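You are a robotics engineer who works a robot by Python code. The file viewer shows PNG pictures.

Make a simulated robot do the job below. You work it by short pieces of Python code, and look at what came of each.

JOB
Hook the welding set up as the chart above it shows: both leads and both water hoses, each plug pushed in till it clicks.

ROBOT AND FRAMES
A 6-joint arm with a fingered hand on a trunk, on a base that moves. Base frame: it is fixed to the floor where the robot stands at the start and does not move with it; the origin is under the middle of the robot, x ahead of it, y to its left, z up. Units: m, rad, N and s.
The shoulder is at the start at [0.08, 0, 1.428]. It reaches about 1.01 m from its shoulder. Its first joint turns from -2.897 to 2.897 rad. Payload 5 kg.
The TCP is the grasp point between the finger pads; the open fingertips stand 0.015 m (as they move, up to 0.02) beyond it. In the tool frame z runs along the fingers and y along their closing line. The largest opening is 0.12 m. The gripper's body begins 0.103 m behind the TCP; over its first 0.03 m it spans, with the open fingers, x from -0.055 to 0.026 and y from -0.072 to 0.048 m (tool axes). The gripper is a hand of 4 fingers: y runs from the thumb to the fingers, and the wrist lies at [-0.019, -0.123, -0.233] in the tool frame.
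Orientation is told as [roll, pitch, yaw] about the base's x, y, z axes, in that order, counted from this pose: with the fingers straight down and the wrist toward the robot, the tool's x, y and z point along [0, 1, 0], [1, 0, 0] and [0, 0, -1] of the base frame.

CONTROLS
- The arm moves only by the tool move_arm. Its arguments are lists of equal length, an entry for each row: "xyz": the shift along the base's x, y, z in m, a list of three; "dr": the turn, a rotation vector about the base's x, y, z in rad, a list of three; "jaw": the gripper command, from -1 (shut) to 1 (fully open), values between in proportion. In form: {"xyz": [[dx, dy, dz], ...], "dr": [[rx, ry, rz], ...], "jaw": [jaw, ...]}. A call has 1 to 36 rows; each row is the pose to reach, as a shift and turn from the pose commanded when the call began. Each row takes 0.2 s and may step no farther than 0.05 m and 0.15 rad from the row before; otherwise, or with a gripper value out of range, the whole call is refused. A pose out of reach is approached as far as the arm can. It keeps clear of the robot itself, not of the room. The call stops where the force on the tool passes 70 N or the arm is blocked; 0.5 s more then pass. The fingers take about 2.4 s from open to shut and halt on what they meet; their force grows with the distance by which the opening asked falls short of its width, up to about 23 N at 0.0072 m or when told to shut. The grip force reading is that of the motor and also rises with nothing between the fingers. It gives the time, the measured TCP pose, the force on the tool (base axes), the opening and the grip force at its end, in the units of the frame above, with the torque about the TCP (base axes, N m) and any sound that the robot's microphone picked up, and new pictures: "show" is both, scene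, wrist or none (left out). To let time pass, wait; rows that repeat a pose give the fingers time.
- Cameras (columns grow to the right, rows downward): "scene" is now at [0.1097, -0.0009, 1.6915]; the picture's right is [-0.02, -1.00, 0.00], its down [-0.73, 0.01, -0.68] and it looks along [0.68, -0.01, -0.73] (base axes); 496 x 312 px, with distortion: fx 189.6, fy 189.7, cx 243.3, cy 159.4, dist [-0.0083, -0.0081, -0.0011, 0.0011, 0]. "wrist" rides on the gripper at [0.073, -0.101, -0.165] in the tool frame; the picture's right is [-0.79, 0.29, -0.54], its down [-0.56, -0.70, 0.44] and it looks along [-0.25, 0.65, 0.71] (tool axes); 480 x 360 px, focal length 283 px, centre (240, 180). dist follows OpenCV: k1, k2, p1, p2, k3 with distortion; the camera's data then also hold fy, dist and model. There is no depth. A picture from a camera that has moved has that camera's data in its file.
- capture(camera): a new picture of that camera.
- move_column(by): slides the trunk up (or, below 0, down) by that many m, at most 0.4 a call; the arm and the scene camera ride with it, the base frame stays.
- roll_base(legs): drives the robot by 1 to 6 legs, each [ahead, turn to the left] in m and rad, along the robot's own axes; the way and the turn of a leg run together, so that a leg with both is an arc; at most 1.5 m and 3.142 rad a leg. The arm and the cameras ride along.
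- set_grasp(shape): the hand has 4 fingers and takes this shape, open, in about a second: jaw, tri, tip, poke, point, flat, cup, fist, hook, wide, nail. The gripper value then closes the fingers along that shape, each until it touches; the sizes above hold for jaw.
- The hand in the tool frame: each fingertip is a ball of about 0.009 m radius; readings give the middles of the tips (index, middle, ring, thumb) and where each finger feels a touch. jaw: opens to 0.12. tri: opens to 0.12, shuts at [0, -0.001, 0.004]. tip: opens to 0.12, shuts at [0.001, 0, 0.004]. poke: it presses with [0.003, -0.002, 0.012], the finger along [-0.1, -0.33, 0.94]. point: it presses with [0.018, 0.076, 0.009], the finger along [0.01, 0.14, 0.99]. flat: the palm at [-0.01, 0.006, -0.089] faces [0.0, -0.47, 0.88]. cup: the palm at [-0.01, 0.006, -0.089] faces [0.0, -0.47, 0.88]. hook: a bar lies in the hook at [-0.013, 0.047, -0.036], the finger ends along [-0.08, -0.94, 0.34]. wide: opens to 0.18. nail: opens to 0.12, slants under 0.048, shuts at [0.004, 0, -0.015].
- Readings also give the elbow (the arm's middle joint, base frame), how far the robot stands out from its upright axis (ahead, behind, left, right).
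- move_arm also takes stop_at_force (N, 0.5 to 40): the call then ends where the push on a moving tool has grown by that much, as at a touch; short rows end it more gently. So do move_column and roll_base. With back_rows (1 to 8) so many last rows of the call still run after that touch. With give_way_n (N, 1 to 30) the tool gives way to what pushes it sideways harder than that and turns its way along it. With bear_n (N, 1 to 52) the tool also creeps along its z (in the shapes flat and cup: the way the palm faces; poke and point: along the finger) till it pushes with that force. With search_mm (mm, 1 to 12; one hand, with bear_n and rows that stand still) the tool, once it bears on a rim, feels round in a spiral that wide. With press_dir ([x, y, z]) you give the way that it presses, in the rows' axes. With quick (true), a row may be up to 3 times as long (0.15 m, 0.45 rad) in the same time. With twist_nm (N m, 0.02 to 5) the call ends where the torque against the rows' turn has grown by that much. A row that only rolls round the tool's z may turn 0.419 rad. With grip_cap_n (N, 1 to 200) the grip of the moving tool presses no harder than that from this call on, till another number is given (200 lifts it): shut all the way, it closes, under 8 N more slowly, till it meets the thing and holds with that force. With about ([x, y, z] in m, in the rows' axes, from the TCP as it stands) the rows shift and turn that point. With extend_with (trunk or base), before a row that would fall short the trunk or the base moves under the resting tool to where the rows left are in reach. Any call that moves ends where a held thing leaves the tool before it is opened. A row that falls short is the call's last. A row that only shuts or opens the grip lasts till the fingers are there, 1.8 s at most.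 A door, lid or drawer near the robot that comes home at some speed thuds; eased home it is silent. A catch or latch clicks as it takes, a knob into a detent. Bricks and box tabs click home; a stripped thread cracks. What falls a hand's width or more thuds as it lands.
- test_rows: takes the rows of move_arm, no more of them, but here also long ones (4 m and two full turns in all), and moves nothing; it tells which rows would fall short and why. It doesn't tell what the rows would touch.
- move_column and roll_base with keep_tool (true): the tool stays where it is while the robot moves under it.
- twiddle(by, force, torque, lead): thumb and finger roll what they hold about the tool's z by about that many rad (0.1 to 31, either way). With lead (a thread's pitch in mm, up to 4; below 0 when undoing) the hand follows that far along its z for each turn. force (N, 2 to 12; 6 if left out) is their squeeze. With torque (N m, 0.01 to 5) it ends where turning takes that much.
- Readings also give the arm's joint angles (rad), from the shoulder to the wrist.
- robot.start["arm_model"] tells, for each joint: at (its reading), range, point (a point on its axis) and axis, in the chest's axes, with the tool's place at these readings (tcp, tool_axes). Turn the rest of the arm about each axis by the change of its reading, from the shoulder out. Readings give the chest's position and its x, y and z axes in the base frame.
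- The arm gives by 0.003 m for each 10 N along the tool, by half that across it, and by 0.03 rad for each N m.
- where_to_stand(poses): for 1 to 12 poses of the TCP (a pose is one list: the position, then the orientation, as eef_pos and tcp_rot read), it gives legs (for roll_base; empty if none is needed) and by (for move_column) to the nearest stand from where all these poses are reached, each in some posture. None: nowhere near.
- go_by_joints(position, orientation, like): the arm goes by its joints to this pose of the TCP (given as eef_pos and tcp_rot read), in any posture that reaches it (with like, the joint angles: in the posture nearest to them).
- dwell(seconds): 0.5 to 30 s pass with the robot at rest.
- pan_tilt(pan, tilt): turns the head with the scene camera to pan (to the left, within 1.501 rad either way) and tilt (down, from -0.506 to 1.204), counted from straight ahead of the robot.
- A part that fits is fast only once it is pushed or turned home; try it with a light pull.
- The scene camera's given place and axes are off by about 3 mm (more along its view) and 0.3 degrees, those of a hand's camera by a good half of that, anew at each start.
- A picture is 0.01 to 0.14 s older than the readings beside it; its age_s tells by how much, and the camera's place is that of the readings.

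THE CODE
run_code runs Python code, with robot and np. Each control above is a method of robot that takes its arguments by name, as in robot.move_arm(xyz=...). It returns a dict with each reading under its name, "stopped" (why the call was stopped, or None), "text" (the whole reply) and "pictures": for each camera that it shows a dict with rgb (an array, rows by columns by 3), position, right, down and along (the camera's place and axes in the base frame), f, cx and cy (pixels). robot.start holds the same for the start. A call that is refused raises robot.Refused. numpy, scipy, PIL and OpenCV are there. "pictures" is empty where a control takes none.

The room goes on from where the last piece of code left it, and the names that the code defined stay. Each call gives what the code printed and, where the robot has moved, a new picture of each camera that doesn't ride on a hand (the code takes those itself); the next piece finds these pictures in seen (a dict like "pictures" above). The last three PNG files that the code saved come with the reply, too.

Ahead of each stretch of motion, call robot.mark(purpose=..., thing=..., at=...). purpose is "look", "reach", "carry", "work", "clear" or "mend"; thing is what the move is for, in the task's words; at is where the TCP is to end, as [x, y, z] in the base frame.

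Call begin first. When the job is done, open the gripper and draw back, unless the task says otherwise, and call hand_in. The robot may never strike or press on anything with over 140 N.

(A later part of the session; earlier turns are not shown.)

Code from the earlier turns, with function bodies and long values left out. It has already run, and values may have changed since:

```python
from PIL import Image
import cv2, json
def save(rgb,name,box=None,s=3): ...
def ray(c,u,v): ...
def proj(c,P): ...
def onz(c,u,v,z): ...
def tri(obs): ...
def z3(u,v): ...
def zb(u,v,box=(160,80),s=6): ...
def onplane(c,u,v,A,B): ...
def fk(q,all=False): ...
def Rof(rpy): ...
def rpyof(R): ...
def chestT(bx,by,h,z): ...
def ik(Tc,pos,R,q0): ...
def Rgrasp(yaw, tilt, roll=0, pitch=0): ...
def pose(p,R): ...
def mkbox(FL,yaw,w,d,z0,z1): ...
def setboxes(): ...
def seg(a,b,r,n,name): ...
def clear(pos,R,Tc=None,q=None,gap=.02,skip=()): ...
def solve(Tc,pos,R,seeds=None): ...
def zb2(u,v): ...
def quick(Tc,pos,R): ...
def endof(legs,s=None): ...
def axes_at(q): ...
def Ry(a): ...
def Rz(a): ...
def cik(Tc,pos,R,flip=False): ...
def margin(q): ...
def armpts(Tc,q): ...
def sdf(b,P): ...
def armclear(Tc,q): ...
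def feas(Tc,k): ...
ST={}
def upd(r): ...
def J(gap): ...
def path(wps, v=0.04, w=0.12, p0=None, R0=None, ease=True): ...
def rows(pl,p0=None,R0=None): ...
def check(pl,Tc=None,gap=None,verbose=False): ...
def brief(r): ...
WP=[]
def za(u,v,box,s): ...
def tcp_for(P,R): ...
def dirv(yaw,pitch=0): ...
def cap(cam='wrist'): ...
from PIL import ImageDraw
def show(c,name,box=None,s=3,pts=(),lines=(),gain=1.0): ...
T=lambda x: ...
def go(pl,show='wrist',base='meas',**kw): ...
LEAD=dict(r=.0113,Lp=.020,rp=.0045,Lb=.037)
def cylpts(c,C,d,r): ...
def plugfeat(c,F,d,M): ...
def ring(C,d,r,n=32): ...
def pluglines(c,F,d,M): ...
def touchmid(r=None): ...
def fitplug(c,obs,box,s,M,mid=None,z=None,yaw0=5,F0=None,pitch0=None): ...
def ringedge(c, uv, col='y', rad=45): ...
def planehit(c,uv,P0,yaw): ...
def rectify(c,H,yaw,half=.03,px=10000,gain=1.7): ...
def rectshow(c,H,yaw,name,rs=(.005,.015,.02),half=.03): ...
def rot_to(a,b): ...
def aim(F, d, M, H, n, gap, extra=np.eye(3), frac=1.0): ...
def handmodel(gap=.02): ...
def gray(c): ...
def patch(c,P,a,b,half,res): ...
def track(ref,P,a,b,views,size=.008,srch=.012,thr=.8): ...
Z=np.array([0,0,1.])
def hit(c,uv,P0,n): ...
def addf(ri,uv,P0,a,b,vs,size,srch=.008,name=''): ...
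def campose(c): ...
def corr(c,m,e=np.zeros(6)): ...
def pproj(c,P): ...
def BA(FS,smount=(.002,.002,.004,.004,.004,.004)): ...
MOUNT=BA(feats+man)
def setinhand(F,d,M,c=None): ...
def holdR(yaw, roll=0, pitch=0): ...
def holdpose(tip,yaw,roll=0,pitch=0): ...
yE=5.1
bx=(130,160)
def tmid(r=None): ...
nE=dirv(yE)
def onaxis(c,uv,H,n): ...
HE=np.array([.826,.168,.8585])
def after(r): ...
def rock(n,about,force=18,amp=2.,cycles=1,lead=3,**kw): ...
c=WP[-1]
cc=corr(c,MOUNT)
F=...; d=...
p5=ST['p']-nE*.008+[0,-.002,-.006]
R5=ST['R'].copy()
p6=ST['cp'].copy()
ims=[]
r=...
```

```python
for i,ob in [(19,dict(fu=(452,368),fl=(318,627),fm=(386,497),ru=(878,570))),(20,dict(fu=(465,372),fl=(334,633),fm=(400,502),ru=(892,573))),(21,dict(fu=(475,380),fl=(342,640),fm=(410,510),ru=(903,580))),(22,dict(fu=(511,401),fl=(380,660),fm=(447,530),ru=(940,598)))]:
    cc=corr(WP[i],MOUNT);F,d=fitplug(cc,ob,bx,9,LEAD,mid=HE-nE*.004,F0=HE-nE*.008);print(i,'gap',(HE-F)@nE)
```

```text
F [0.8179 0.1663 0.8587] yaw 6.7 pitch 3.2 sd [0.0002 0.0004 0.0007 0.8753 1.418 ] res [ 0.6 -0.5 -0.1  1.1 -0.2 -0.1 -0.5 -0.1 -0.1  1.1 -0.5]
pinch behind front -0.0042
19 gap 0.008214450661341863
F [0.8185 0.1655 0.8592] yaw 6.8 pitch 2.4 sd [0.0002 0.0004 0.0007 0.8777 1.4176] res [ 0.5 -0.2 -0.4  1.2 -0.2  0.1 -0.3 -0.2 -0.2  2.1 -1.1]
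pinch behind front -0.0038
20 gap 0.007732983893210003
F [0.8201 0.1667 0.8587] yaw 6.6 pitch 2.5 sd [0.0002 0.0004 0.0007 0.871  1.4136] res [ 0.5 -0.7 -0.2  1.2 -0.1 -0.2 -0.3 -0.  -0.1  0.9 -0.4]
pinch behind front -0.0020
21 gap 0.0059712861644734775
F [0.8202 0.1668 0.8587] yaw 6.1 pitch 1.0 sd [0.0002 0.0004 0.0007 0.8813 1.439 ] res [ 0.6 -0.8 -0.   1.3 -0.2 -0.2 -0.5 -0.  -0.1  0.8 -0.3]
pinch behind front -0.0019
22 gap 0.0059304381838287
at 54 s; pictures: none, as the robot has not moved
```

```python
ims=[];lat=np.cross(Z,nE)
for s0,s1 in ((.019,.025),(.025,.031)):
    r=go([(p6+nE*(s0+(s1-s0)*k/2)+lat*.0012+Z*.0005,R5,-1.) for k in (1,2)],base='cmd')
    print('cmd',s1,'adv',(ST['p']-p6)@nE,'axial',np.array(r['force'])@nE,[k for k in r if 'sound' in k or 'hear' in k]);ims.append(WP[-1])
    if r['stopped'] or 'click' in r['text']: break
for c_,n_ in zip(ims,'abc'): show(c_,n_+'.png',(130,160,290,270),9,gain=1.7)
print(r['text'])
```

```text
{'stopped': None, 'time': 55.1, 'eef_pos': [0.7814, 0.1602, 0.8631], 'force': [-27.7, -4.7, 3.2], 'torque': [-0.02, 0.03, -0.21], 'finger_gap': 0.0141, 'grasp_force': 22.9, 'touch': [[0.0097, 0.0107, 0.0052], [-0.0103, 0.0071, 0.0029], None, [-0.0046, -0.0112, 0.0018]], "joints allow a turn about the tool's z of": [0.175, -3.316], 'heard': 'snap'}
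tips [0.0102, 0.0162, 0.0048] [-0.0052, -0.017, 0.0021] q [-0.419, 0.904, 0.0, 0.771, -0.684, -1.689, 1.902]
err [-0.0134 -0.0026  0.0007] [-0.1242  0.7945 -0.4596]
WP 23
cmd 0.025 adv 0.01139542905208317 axial -28.008140707150588 ['heard']
{'stopped': None, 'time': 55.9, 'eef_pos': [0.7864, 0.1605, 0.8634], 'force': [-36.4, -6.2, 3.0], 'torque': [0.05, 0.1, -0.23], 'finger_gap': 0.0142, 'grasp_force': 22.8, 'touch': [[0.01, 0.0108, 0.0049], [-0.0104, 0.0086, 0.0027], None, [-0.007, -0.0112, 0.0017]], "joints allow a turn about the tool's z of": [0.175, -3.316]}
tips [0.0102, 0.0162, 0.0048] [-0.0099, -0.0174, 0.0019] q [-0.415, 0.93, 0.0, 0.717, -0.681, -1.672, 1.918]
err [-0.0144 -0.0028  0.001 ] [-0.1471  1.0802 -0.5746]
WP 24
cmd 0.031 adv 0.016402302668196953 axial -36.807039421523946 []
time: 55.9
eef_pos: [0.7864, 0.1605, 0.8634]
tcp_rot: [0.217, -0.002, -1.493]
force: [-36.4, -6.2, 3.0]
torque: [0.05, 0.1, -0.23]
finger_gap: 0.0142
grasp_force: 22.8
shape: tri
fingertips: [[0.0102, 0.0162, 0.0048], [-0.0116, 0.0134, 0.0048], [-0.0326, -0.004, -0.0776], [-0.0099, -0.0174, 0.0019]]
touch: [[0.01, 0.0108, 0.0049], [-0.0104, 0.0086, 0.0027], -, [-0.007, -0.0112, 0.0017]]
joint angles: [-0.415, 0.93, 0.0, 0.717, -0.681, -1.672, 1.918]
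elbow: [0.3999, 0.1403, 1.0933]
joints allow a turn about the tool's z of: [0.175, -3.316]
trunk travel left (down, up): [-0.586, 0.254]
robot x, y, heading: [0.0017, -0.0021, -0.004]
stands out: [0.827, 0.296, 0.343, 0.338]
chest position: [-0.0056, -0.0006, 1.3072]
chest axes: [[1.0, 0.0001, 0.0044], [-0.0001, 1.0, 0.0008], [-0.0044, -0.0008, 1.0]]
head pan, tilt: [-0.017, 0.822]
at 56 s; pictures: scene, w.png, a.png, b.png
```

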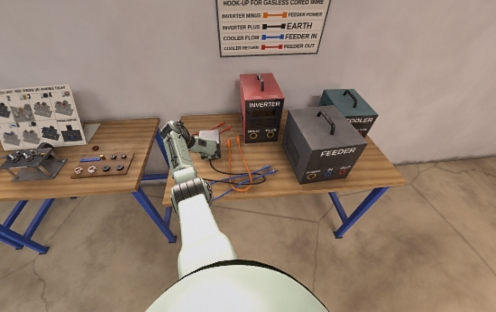

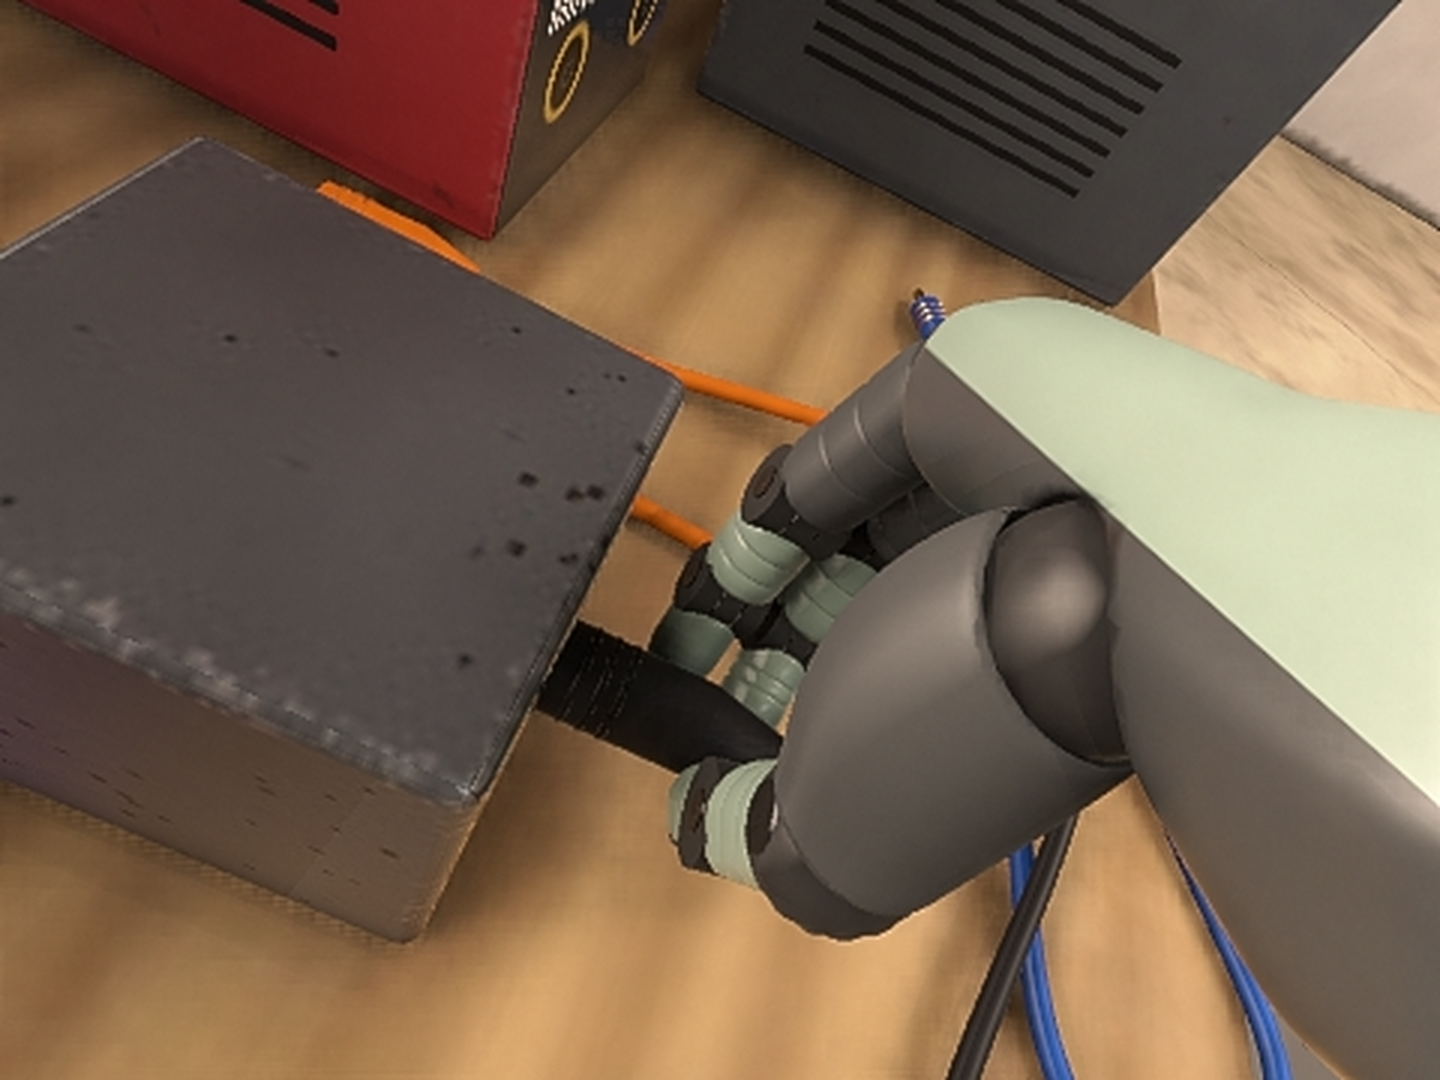

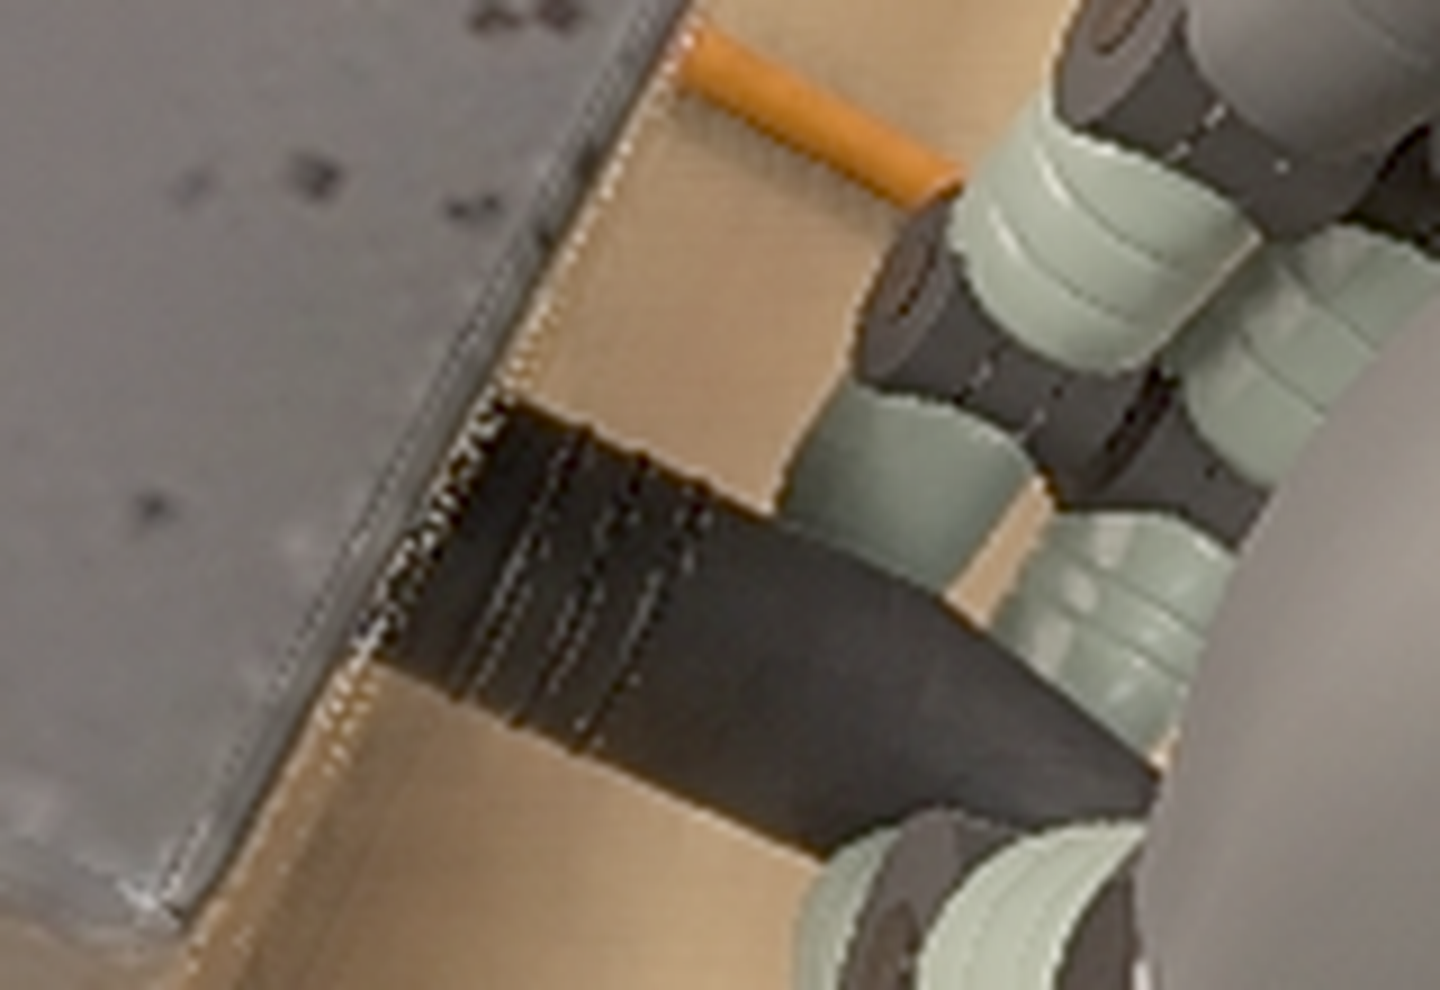

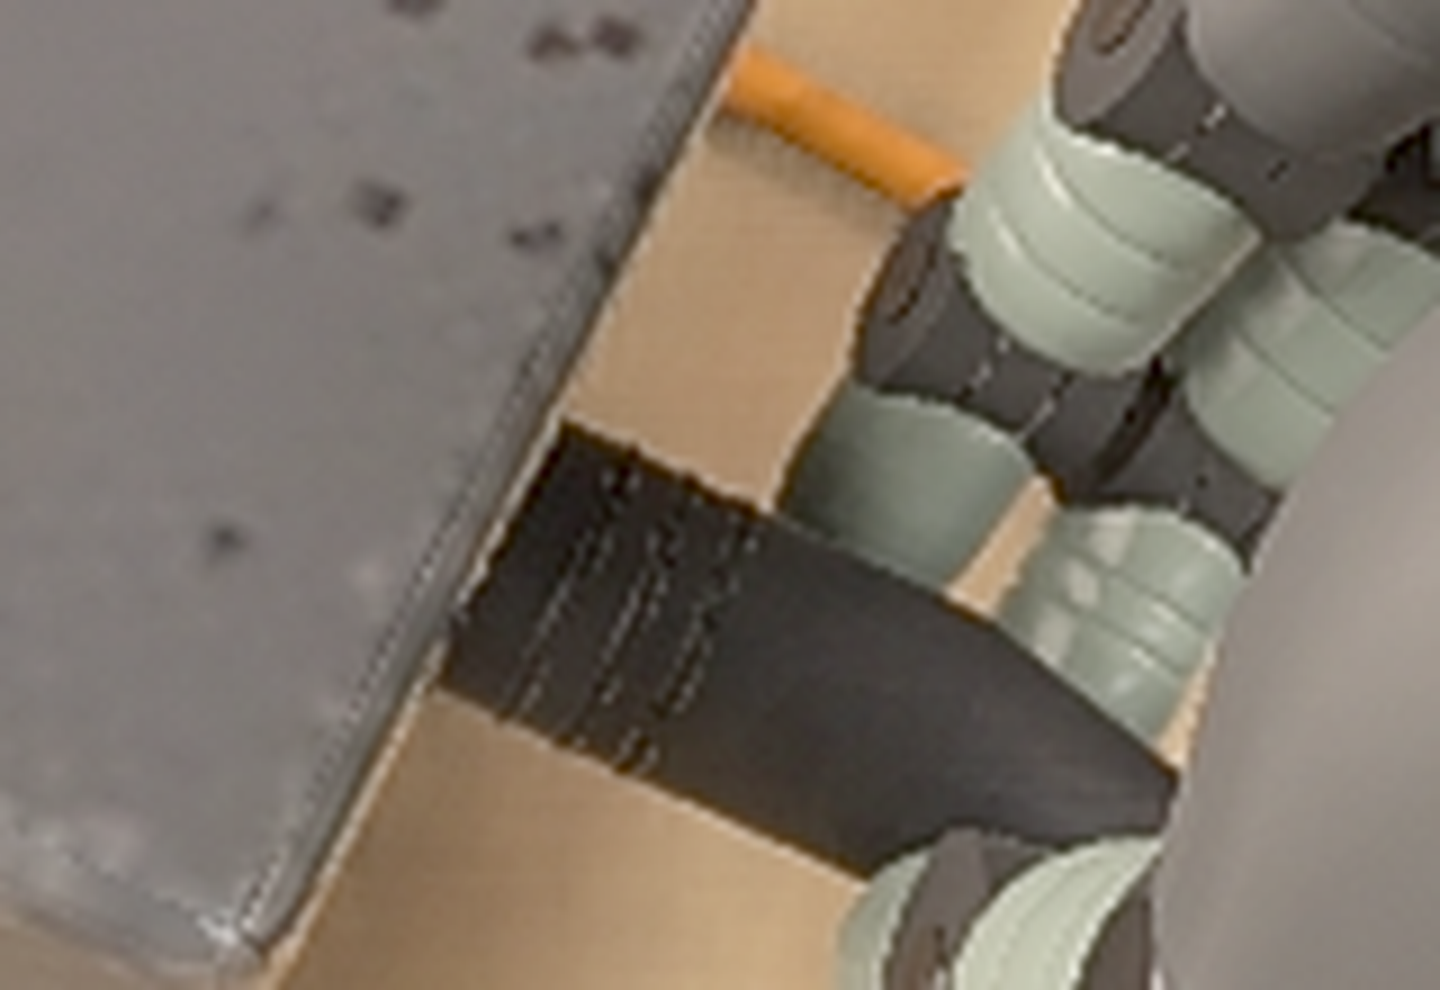

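```python
pc=ST['cp'].copy()
r=go([(pc-nE*s,R5,-1.) for s in (.008,.016,.021,.021,.021)],base='cmd');show(WP[-1],'a.png',(130,160,290,270),6,gain=1.7)
pull=np.array(r['mean force'])@nE;print('pull',pull,r.get('heard'))
```

```text
{'stopped': None, 'time': 57.0, 'eef_pos': [0.7827, 0.1605, 0.8622], 'force': [5.7, -0.8, 0.2], 'mean force': [5.11, -0.71, 0.33], 'torque': [-0.04, -0.05, 0.03], 'finger_gap': 0.0135, 'grasp_force': 23.5, 'touch': [[0.0113, 0.0097, 0.0051], [-0.0096, 0.0072, 0.0027], None, [-0.0044, -0.0097, 0.0021]], "joints allow a turn about the tool's z of": [0.349, -3.491]}
tips [0.0112, 0.0168, 0.0045] [-0.005, -0.0171, 0.002] q [-0.422, 0.862, 0.0, 0.862, -0.689, -1.707, 1.88]
err [ 0.0028 -0.001  -0.0002] [ 0.0151 -0.1712  0.0002]
WP 25
pull 5.026654893473859 None
at 57 s; pictures: scene, w.png, a.png
```

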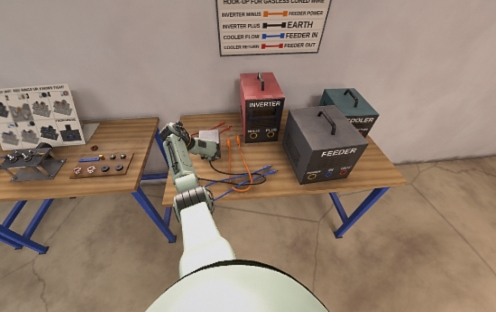

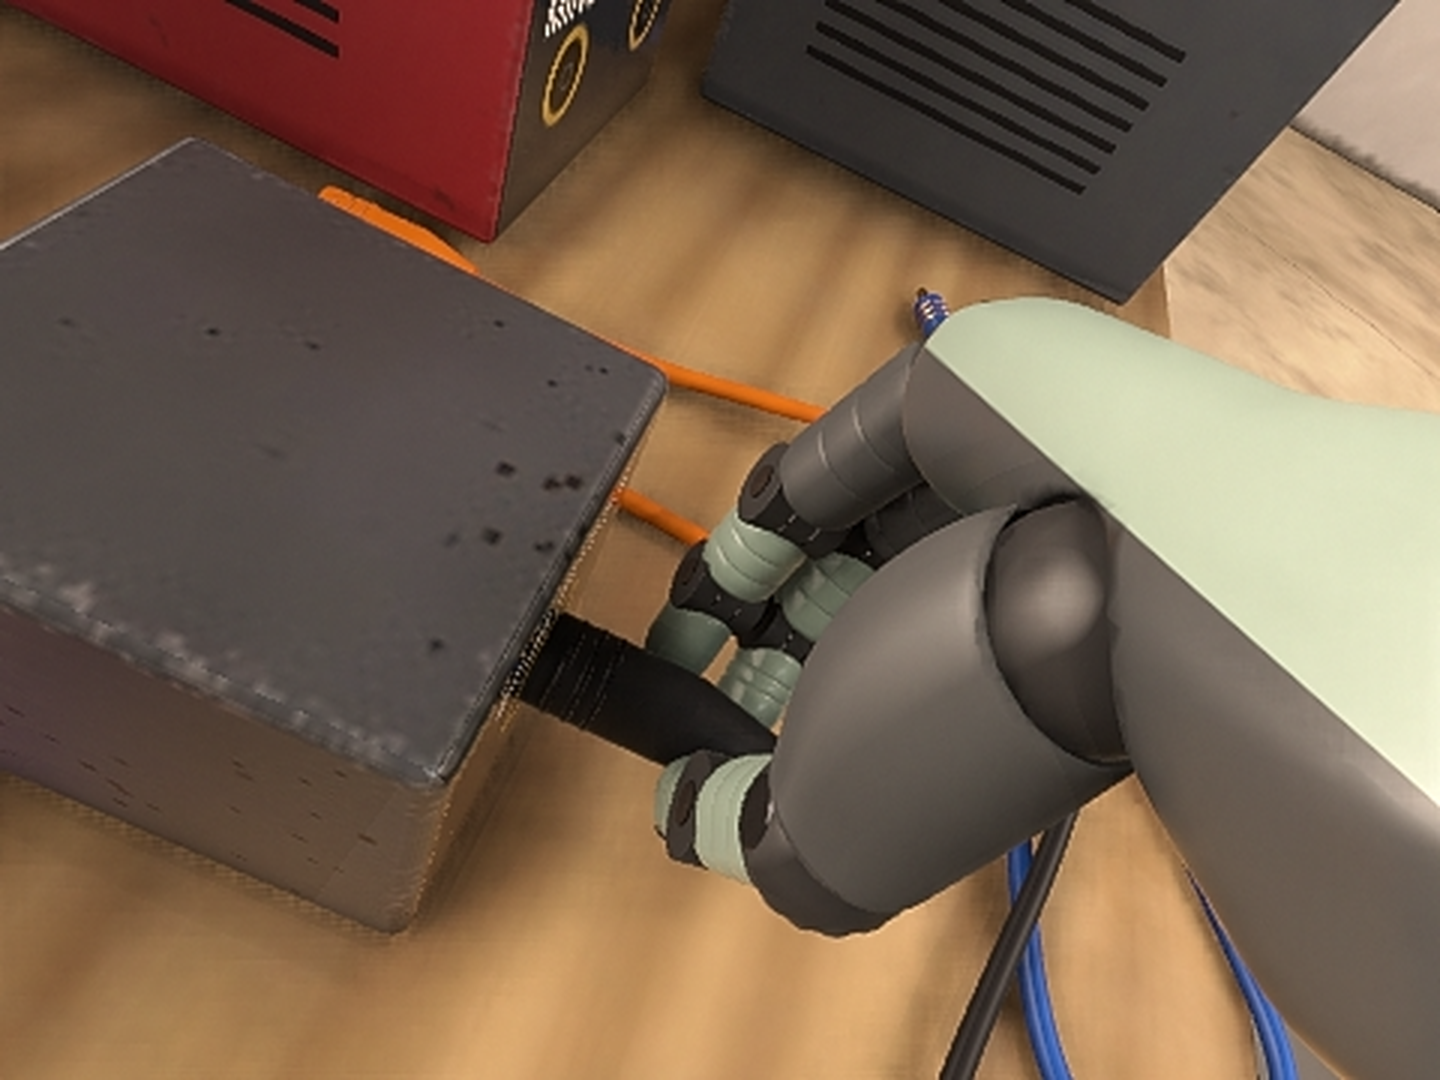

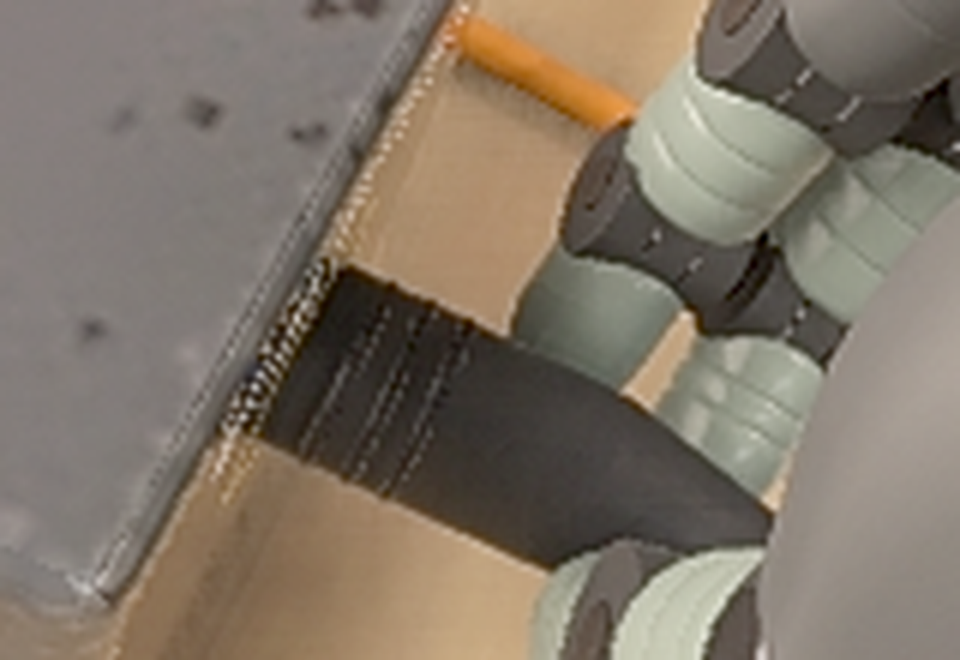

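```python
def topview(c,name,x0=.5,x1=1.25,y0=-.55,y1=.45,px=1300,z=.808,off=(0,0),gain=1.3,grid=.1):
    xs=x1-(np.arange(int((x1-x0)*px))+.5)/px;ys=y1-(np.arange(int((y1-y0)*px))+.5)/px
    G_=np.stack(np.broadcast_arrays(xs[:,None]+off[0],ys[None,:]+off[1],z),-1).reshape(-1,3)
    w=G_-c['position'];zc=w@c['along'];x=(w@c['right'])/zc;y=(w@c['down'])/zc
    if 'dist' in c:
        k1,k2,p1,p2,_=c['dist'];r2=x*x+y*y;f=1+k1*r2+k2*r2*r2;x,y=x*f+2*p1*x*y+p2*(r2+2*x*x),y*f+p1*(r2+2*y*y)+2*p2*x*y
    u=(c['cx']+c['f']*x);v=c['cy']+c.get('fy',c['f'])*y;u[zc<.02]=-99
    im=cv2.remap(c['rgb'],u.reshape(len(xs),-1).astype(np.float32),v.reshape(len(xs),-1).astype(np.float32),cv2.INTER_CUBIC)
    im=Image.fromarray((255*(im/255.)**(1/gain)).astype(np.uint8));d=ImageDraw.Draw(im)
    for gx in np.arange(np.ceil(x0/grid)*grid,x1,grid):
        for gy in np.arange(np.ceil(y0/grid)*grid,y1,grid):
            U,V_=(y1-gy)*px,(x1-gx)*px;d.line([U-4,V_,U+4,V_],fill=(0,255,255));d.line([U,V_-4,U,V_+4],fill=(0,255,255))
        d.text((2,(x1-gx)*px-5),'%.2f'%gx,fill=(255,255,255))
    for gy in np.arange(np.ceil(y0/grid)*grid,y1,grid): d.text(((y1-gy)*px-12,2),'%.2f'%gy,fill=(255,255,255))
    im.save(name)
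S7=seen['scene'];topview(S7,'a.png',off=(.008,0));topview(corr(WP[25],MOUNT),'b.png')
```

```text
at 57 s; pictures: a.png, b.png
```

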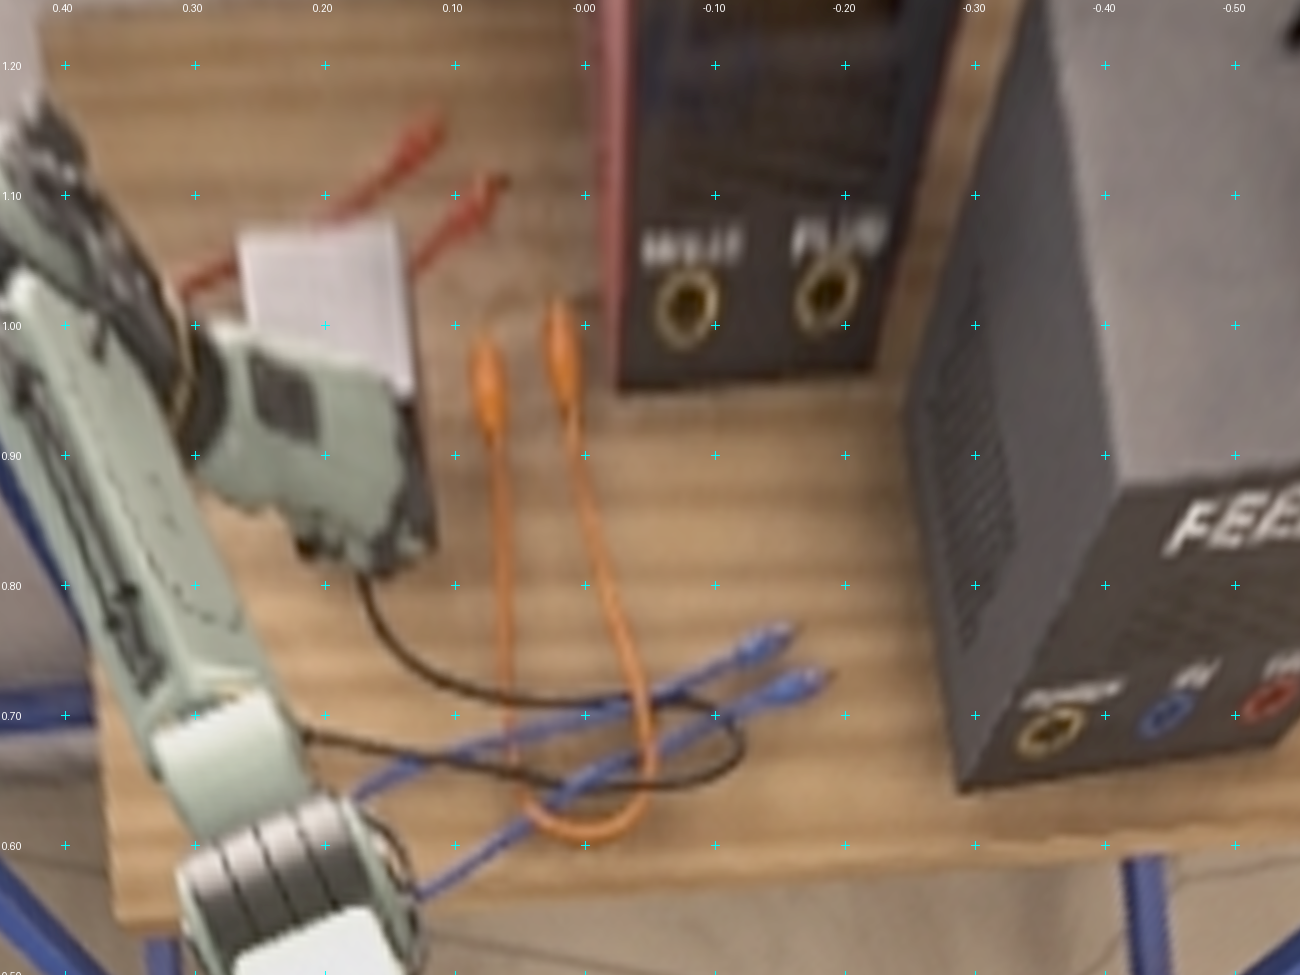

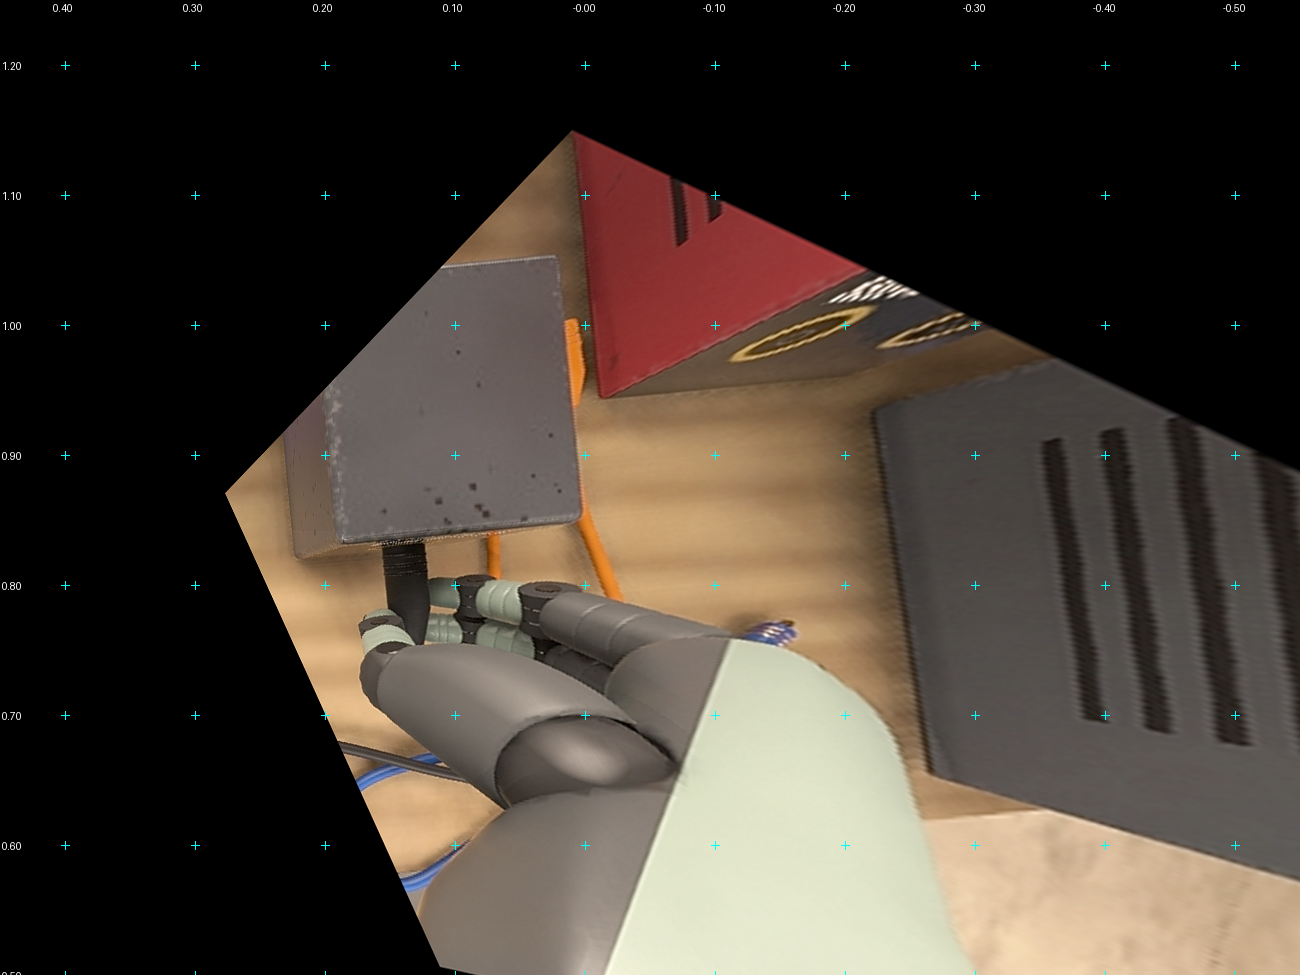

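```python
Tc=ST['Tc']
for tilt in (8,15):
  for roll in (-8,0,8):
    R=Rgrasp(-70,tilt,roll);pp=np.array([.715,-.145,.818]);s=''
    for st in [(0,0,0,1.307),(0.1,0,0,1.307),(0.1,0,0,1.4),(.2,0,0,1.45),(.2,-.15,0,1.5),(.3,-.3,0,1.55),(.3,-.2,0,1.55)]:
        q=cik(chestT(*st),pp,R);s+=' | '+('None' if q is None else '%.2f %.2f %.2f %.2f'%tuple(q[3:]))
    print(tilt,roll,clear(pp,R,gap=.036)[0],s)
HF=np.array([.955,-.605,.858]);HR=np.array([.961,-.70,.858])
for nm,H,yaw in [('flow',HF,3.5),('ret',HR,3.5),('plus',np.array([.966,-.176,.858]),4.8),('minus',np.array([.958,-.074,.858]),4.8),('power',np.array([.653,-.337,.858]),8),('in',np.array([.665,-.421,.858]),8),('out',np.array([.676,-.498,.858]),8)]:
  for tilt in (12,18):
    print(nm,tilt,[(ro,)+clear(H-dirv(yaw)*.036+Z*.006,Rgrasp(yaw,tilt,ro))[0][:2] for ro in (-40,-30,-15,0,15,30,45,60)])
```

```text
8 -8 (0.048, 'curl', 'table')  | None | 0.79 -0.52 -2.24 2.57 | None | 0.92 -0.47 -2.08 2.66 | 0.52 -0.24 -1.92 3.02 | 0.50 0.00 -1.86 -2.95 | 0.83 -0.14 -1.99 -3.13
8 0 (0.042, 'knuck', 'table')  | None | 1.04 -0.48 -2.26 2.54 | 0.71 -0.40 -1.98 2.69 | 1.14 -0.42 -2.07 2.63 | 0.90 -0.23 -1.98 2.99 | 0.89 -0.01 -1.92 -2.93 | 1.09 -0.14 -1.98 -3.13
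8 8 (0.034, 'knuck', 'table')  | 0.42 -0.33 -1.87 2.72 | 1.24 -0.41 -2.24 2.54 | 1.00 -0.35 -2.00 2.66 | 1.32 -0.37 -2.03 2.62 | 1.14 -0.21 -1.96 2.98 | 1.12 -0.02 -1.89 -2.91 | 1.28 -0.13 -1.92 -3.13
15 -8 (0.042, 'curl', 'table')  | None | 0.85 -0.61 -2.23 2.61 | None | 0.95 -0.54 -2.06 2.73 | 0.49 -0.31 -1.90 3.12 | None | 0.79 -0.20 -1.97 -3.04
15 0 (0.038, 'curl', 'table')  | None | 1.09 -0.56 -2.23 2.59 | 0.77 -0.48 -1.97 2.76 | 1.17 -0.50 -2.04 2.71 | 0.89 -0.31 -1.96 3.08 | 0.81 -0.07 -1.90 -2.83 | 1.05 -0.20 -1.96 -3.03
15 8 (0.032, 'knuck', 'table')  | 0.56 -0.42 -1.90 2.78 | 1.28 -0.50 -2.21 2.60 | 1.03 -0.43 -1.98 2.73 | 1.34 -0.44 -1.99 2.71 | 1.12 -0.29 -1.94 3.08 | 1.05 -0.09 -1.89 -2.81 | 1.24 -0.20 -1.91 -3.02
flow 12 [(-40, -0.142, 'wrist'), (-30, -0.102, 'wrist'), (-15, -0.064, 'flange'), (0, -0.023, 'flange'), (15, 0.013, 'index'), (30, 0.013, 'index'), (45, 0.013, 'index'), (60, 0.013, 'index')]
flow 18 [(-40, -0.148, 'wrist'), (-30, -0.109, 'wrist'), (-15, -0.063, 'flange'), (0, -0.03, 'flange'), (15, 0.012, 'index'), (30, 0.012, 'index'), (45, 0.012, 'index'), (60, 0.012, 'index')]
ret 12 [(-40, -0.107, 'wrist'), (-30, -0.087, 'wrist'), (-15, -0.042, 'wrist'), (0, 0.012, 'index'), (15, 0.012, 'index'), (30, 0.012, 'index'), (45, 0.012, 'index'), (60, 0.012, 'index')]
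ret 18 [(-40, -0.103, 'wrist'), (-30, -0.085, 'wrist'), (-15, -0.045, 'wrist'), (0, 0.012, 'index'), (15, 0.012, 'index'), (30, 0.012, 'index'), (45, 0.012, 'index'), (60, 0.012, 'index')]
plus 12 [(-40, 0.015, 'index'), (-30, 0.009, 'cam'), (-15, -0.025, 'cam'), (0, -0.028, 'cam'), (15, -0.028, 'cam'), (30, -0.028, 'cam'), (45, -0.029, 'palm'), (60, -0.061, 'flange')]
plus 18 [(-40, 0.015, 'index'), (-30, 0.014, 'cam'), (-15, -0.008, 'cam'), (0, -0.008, 'cam'), (15, -0.008, 'cam'), (30, -0.015, 'palm'), (45, -0.028, 'palm'), (60, -0.061, 'flange')]
minus 12 [(-40, -0.013, 'wrist'), (-30, 0.014, 'index'), (-15, 0.014, 'index'), (0, 0.014, 'index'), (15, -0.019, 'cam'), (30, -0.028, 'cam'), (45, -0.028, 'cam'), (60, -0.028, 'cam')]
minus 18 [(-40, -0.016, 'wrist'), (-30, 0.014, 'index'), (-15, 0.014, 'index'), (0, 0.014, 'index'), (15, -0.008, 'cam'), (30, -0.009, 'cam'), (45, -0.009, 'cam'), (60, -0.009, 'cam')]
power 12 [(-40, 0.014, 'index'), (-30, 0.014, 'index'), (-15, 0.014, 'index'), (0, 0.014, 'index'), (15, 0.009, 'cam'), (30, 0.014, 'cam'), (45, 0.007, 'cam'), (60, -0.014, 'cam')]
power 18 [(-40, 0.014, 'index'), (-30, 0.014, 'index'), (-15, 0.014, 'index'), (0, 0.014, 'index'), (15, 0.014, 'index'), (30, 0.014, 'index'), (45, 0.013, 'cam'), (60, -0.004, 'cam')]
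in 12 [(-40, 0.014, 'index'), (-30, 0.014, 'index'), (-15, -0.003, 'cam'), (0, -0.015, 'cam'), (15, 0.007, 'cam'), (30, 0.014, 'index'), (45, 0.007, 'cam'), (60, -0.014, 'cam')]
in 18 [(-40, 0.014, 'index'), (-30, 0.014, 'index'), (-15, 0.003, 'cam'), (0, -0.004, 'cam'), (15, 0.013, 'cam'), (30, 0.014, 'index'), (45, 0.013, 'cam'), (60, -0.004, 'cam')]
out 12 [(-40, -0.029, 'cam'), (-30, -0.029, 'cam'), (-15, -0.029, 'cam'), (0, -0.015, 'cam'), (15, 0.007, 'cam'), (30, 0.014, 'index'), (45, 0.01, 'cam'), (60, 0.014, 'index')]
out 18 [(-40, -0.009, 'cam'), (-30, -0.009, 'cam'), (-15, -0.009, 'cam'), (0, -0.004, 'cam'), (15, 0.013, 'cam'), (30, 0.014, 'index'), (45, 0.014, 'index'), (60, 0.014, 'index')]
at 57 s; pictures: none, as the robot has not moved
```

```python
hT=np.radians(-78);TR0=np.array([.272,0.]);TRD=np.array([np.cos(hT),np.sin(hT)])
def onT(s,z): b=TR0+TRD*s;return chestT(b[0],b[1],hT,z)
def sock(H,yaw,tilt,ro,back=.04): return (H-dirv(yaw)*back+Z*.006,Rgrasp(yaw,tilt,ro))
SK=dict(flow=(HF,3.5),ret=(HR,3.5),plus=(np.array([.966,-.176,.858]),4.8),minus=(np.array([.958,-.074,.858]),4.8),power=(np.array([.653,-.337,.858]),8),fin=(np.array([.665,-.421,.858]),8),fout=(np.array([.676,-.498,.858]),8))
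OPT={k:[sock(*SK[k],14,ro) for ro in ros] for k,ros in dict(flow=(25,35,45),ret=(10,25,40),plus=(-35,),minus=(-10,0),power=(0,-15),fin=(30,-30),fout=(30,60)).items()}
OPT.update(bl2=[([.715,-.145,.818],Rgrasp(-68,12,0))],bk2=[([.685,.235,.82],Rgrasp(80,15,-6))],or1=[([.93,.073,.82],Rgrasp(3,8,10))],redU=[([.885,.36,.815],Rgrasp(100,0,0))])
for s in (-.3,-.2,-.1,0,.1,.2,.3,.4,.5):
    d={}
    for z in (1.307,1.4,1.5):
        for k in OPT:
            if feas(onT(s,z),k): d.setdefault(k,[]).append(str(z)[2])
    b=TR0+TRD*s;print(s,b.round(2),'legs %.2f %.2f'%(np.hypot(*(b-[.59,.33])),np.hypot(*(b-[.687,-.79]))),' '.join(k+':'+','.join(d[k]) for k in OPT if k in d))
for s in (-.3,-.25,-.2):
  for z in (1.307,1.36,1.42): print(s,z,cik(onT(s,z),*OPT['bl2'][0]))
```

```text
-0.3 [0.21 0.29] legs 0.38 1.18 plus:3 minus:3,4 power:3,4,5 fin:3,4,5 bl2:4 bk2:3,4,5 or1:3,4 redU:3,4,5
-0.2 [0.23 0.2 ] legs 0.38 1.09 plus:3,4 minus:3,4,5 power:3,4,5 fin:3,4,5 fout:3 bl2:5 bk2:3,4,5 or1:3,4 redU:3,4,5
-0.1 [0.25 0.1 ] legs 0.41 0.99 plus:3,4 minus:3,4,5 power:3,4,5 fin:3,4,5 fout:3,4,5 bl2:5 bk2:3,4,5 or1:3,4 redU:3,4,5
0 [0.27 0.  ] legs 0.46 0.89 plus:3,4 minus:3,4,5 power:3,4,5 fin:3,4,5 fout:3,4,5 bk2:3,4,5 or1:3,4 redU:3,4
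0.1 [ 0.29 -0.1 ] legs 0.52 0.80 flow:4 plus:3,4 minus:3,4,5 power:3,4,5 fin:3,4,5 fout:4,5 bk2:3,4,5 or1:3,4 redU:3
0.2 [ 0.31 -0.2 ] legs 0.59 0.70 flow:4,5 ret:3,4,5 plus:3,4 minus:3,4,5 power:3,4,5 fin:3,4,5 fout:4,5 bk2:3,4,5 or1:3
0.3 [ 0.33 -0.29] legs 0.67 0.61 flow:5 ret:4,5 plus:3 minus:4 power:5 fin:4,5 fout:4,5 bl2:5 bk2:3,4
0.4 [ 0.36 -0.39] legs 0.76 0.52 flow:5 ret:3,4,5 minus:3 fin:4,5 fout:4,5 bk2:3
0.5 [ 0.38 -0.49] legs 0.85 0.43 flow:4,5 ret:4,5 fin:4,5 fout:4,5
-0.3 1.307 [-0.9504  0.6889  0.      1.0666 -0.6537 -2.0279  2.2022]
-0.3 1.36 [-0.9504  0.6901  0.      0.9093 -0.6151 -1.902   2.3023]
-0.3 1.42 [-0.9504  0.7445  0.      0.6274 -0.5839 -1.7139  2.4342]
-0.25 1.307 [-1.018   0.6052  0.      1.2184 -0.6625 -2.122   2.2143]
-0.25 1.36 [-1.018   0.5946  0.      1.0817 -0.6153 -2.0037  2.3139]
-0.25 1.42 [-1.018   0.6167  0.      0.8658 -0.5752 -1.843   2.4296]
-0.2 1.307 [-1.0917  0.5373  0.      1.3371 -0.6662 -2.2058  2.2438]
-0.2 1.36 [-1.0917  0.5198  0.      1.2108 -0.6103 -2.0901  2.3461]
-0.2 1.42 [-1.0917  0.528   0.      1.0211 -0.5624 -1.9388  2.4572]
at 57 s; pictures: none, as the robot has not moved
```

```python
def basepath(legs,s=None,n=6):
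    s=np.array(ST['r']['robot x, y, heading'] if s is None else s,float);out=[]
    for a,t in legs:
        for k in range(1,n+1): out.append(endof([[a*k/n,t*k/n]],s))
        s=out[-1]
    return out
tgt=TR0+TRD*-.12
def legs_to(tgt,h):
    x,y,h0=ST['r']['robot x, y, heading'];b=np.arctan2(tgt[1]-y,tgt[0]-x);return [[0.,float(b-h0)],[float(np.hypot(tgt[0]-x,tgt[1]-y)),0.],[0.,float(h-b)]]
legs=legs_to(tgt,hT);print(tgt,legs)
for b in basepath(legs,n=3): print(b.round(2),cik(chestT(*b,1.49),ST['p']+[-.01,0,.2],ST['R']).round(2))
for yaw in (-62,-70):
  for z in (1.47,1.5): print(yaw,z,cik(onT(-.12,z),[.715,-.145,.818],Rgrasp(yaw,10,-3)),cik(onT(-.12,z),[.715,-.145,.87],Rgrasp(yaw,10,-3)))
print([onz(corr(WP[11],MOUNT),*z3(*uv),.25) for uv in [(1200,975),(1195,1075),(1280,1030)]])
```

```text
[0.2471 0.1174] [[0.0, 0.4578097569654447], [0.27253572005584636, 0.0], [0.0, -1.8151665735210216]]
[ 0.   -0.    0.15] [-0.27  0.82  0.    0.99 -0.7  -1.77  1.82]
[ 0.  -0.   0.3] [-0.1   0.81  0.    1.01 -0.7  -1.77  1.8 ]
[ 0.   -0.    0.45] [ 0.08  0.81  0.    1.01 -0.7  -1.75  1.79]
[0.08 0.04 0.45] [ 0.09  0.56  0.    1.48 -0.73 -1.91  1.63]
[0.17 0.08 0.45] [ 0.1   0.36  0.    1.82 -0.77 -2.    1.52]
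[0.25 0.12 0.45] [ 0.13  0.16  0.    2.11 -0.79 -2.06  1.43]
[ 0.25  0.12 -0.15] [-0.59  0.19  0.    2.07 -0.83 -2.12  1.51]
[ 0.25  0.12 -0.76] [-1.27  0.27  0.    1.96 -0.83 -2.13  1.58]
[ 0.25  0.12 -1.36] [-1.87  0.37  0.    1.8  -0.81 -2.09  1.63]
-62 1.47 [-1.2359  0.4589  0.      0.9743 -0.539  -1.9148  2.5235] [-1.2359  0.4315  0.      1.1731 -0.5793 -2.0603  2.4242]
-62 1.5 [-1.2359  0.4939  0.      0.8235 -0.5212 -1.8148  2.5847] [-1.2359  0.4433  0.      1.0657 -0.5546 -1.9795  2.4812]
-70 1.47 [-1.215   0.5199  0.      0.8716 -0.4747 -1.9353  2.6544] [-1.215   0.4833  0.      1.0887 -0.5157 -2.0943  2.5595]
-70 1.5 [-1.215   0.5671  0.      0.6949 -0.4563 -1.8195  2.7154] [-1.215   0.4994  0.      0.9729 -0.4906 -2.0069  2.6137]
[array([ 0.0766, -0.2289,  0.25  ]), array([ 0.0826, -0.1236,  0.25  ]), array([-0.0254, -0.2194,  0.25  ])]
at 57 s; pictures: none, as the robot has not moved
```

```python
for z in (1.25,1.28,1.307):
 for yaw in (-60,-70):
  for tilt,roll in ((8,0),(8,4),(14,0),(14,4)):
    qs=[cik(chestT(.0018,-.002,-.004,z),[.715,-.14,zz],Rgrasp(yaw,tilt,roll)) for zz in (.817,.85)]
    print(z,yaw,tilt,roll,[None if q is None else q[3:].round(2) for q in qs])
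cb=corr(WP[19],MOUNT)
print([onz(cb,*z3(*uv),.81) for uv in [(900,280),(912,310),(962,293)]])
cb=corr(WP[11],MOUNT)
print([onz(cb,*z3(*uv),.81) for uv in [(866,270),(900,338),(955,285)]])
save(WP[11]['rgb'],'a.png',(270,80,340,130),14)
```

```text
1.25 -60 8 0 [array([ 0.49, -0.48, -2.03,  2.51]), array([ 0.62, -0.51, -2.13,  2.45])]
1.25 -60 8 4 [array([ 0.71, -0.46, -2.08,  2.47]), array([ 0.79, -0.49, -2.16,  2.42])]
1.25 -60 14 0 [array([ 0.64, -0.56, -2.05,  2.53]), array([ 0.74, -0.6 , -2.13,  2.47])]
1.25 -60 14 4 [array([ 0.8 , -0.54, -2.07,  2.5 ]), array([ 0.88, -0.57, -2.15,  2.45])]
1.25 -70 8 0 [None, None]
1.25 -70 8 4 [array([ 0.48, -0.37, -2.03,  2.68]), array([ 0.61, -0.39, -2.14,  2.64])]
1.25 -70 14 0 [None, array([ 0.46, -0.48, -2.08,  2.71])]
1.25 -70 14 4 [array([ 0.59, -0.45, -2.05,  2.72]), array([ 0.69, -0.48, -2.14,  2.67])]
1.28 -60 8 0 [None, array([ 0.51, -0.49, -2.04,  2.5 ])]
1.28 -60 8 4 [array([ 0.6 , -0.44, -1.99,  2.51]), array([ 0.71, -0.47, -2.08,  2.46])]
1.28 -60 14 0 [array([ 0.51, -0.54, -1.95,  2.59]), array([ 0.65, -0.57, -2.06,  2.52])]
1.28 -60 14 4 [array([ 0.71, -0.52, -2.  ,  2.55]), array([ 0.81, -0.54, -2.08,  2.5 ])]
1.28 -70 8 0 [None, None]
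1.28 -70 8 4 [None, array([ 0.49, -0.37, -2.04,  2.68])]
1.28 -70 14 0 [None, None]
1.28 -70 14 4 [array([ 0.43, -0.43, -1.94,  2.78]), array([ 0.6 , -0.45, -2.06,  2.71])]
1.307 -60 8 0 [None, array([ 0.29, -0.46, -1.9 ,  2.58])]
1.307 -60 8 4 [array([ 0.45, -0.42, -1.88,  2.57]), array([ 0.62, -0.45, -2.01,  2.5 ])]
1.307 -60 14 0 [None, array([ 0.54, -0.54, -1.98,  2.58])]
1.307 -60 14 4 [array([ 0.6 , -0.5 , -1.92,  2.6 ]), array([ 0.73, -0.52, -2.01,  2.54])]
1.307 -70 8 0 [None, None]
1.307 -70 8 4 [None, None]
1.307 -70 14 0 [None, None]
1.307 -70 14 4 [None, array([ 0.47, -0.43, -1.97,  2.76])]
[array([ 0.7715, -0.1548,  0.81  ]), array([ 0.7592, -0.135 ,  0.81  ]), array([ 0.7381, -0.1764,  0.81  ])]
[array([ 0.7828, -0.1474,  0.81  ]), array([ 0.7515, -0.1079,  0.81  ]), array([ 0.7362, -0.182 ,  0.81  ])]
at 57 s; pictures: a.png
```

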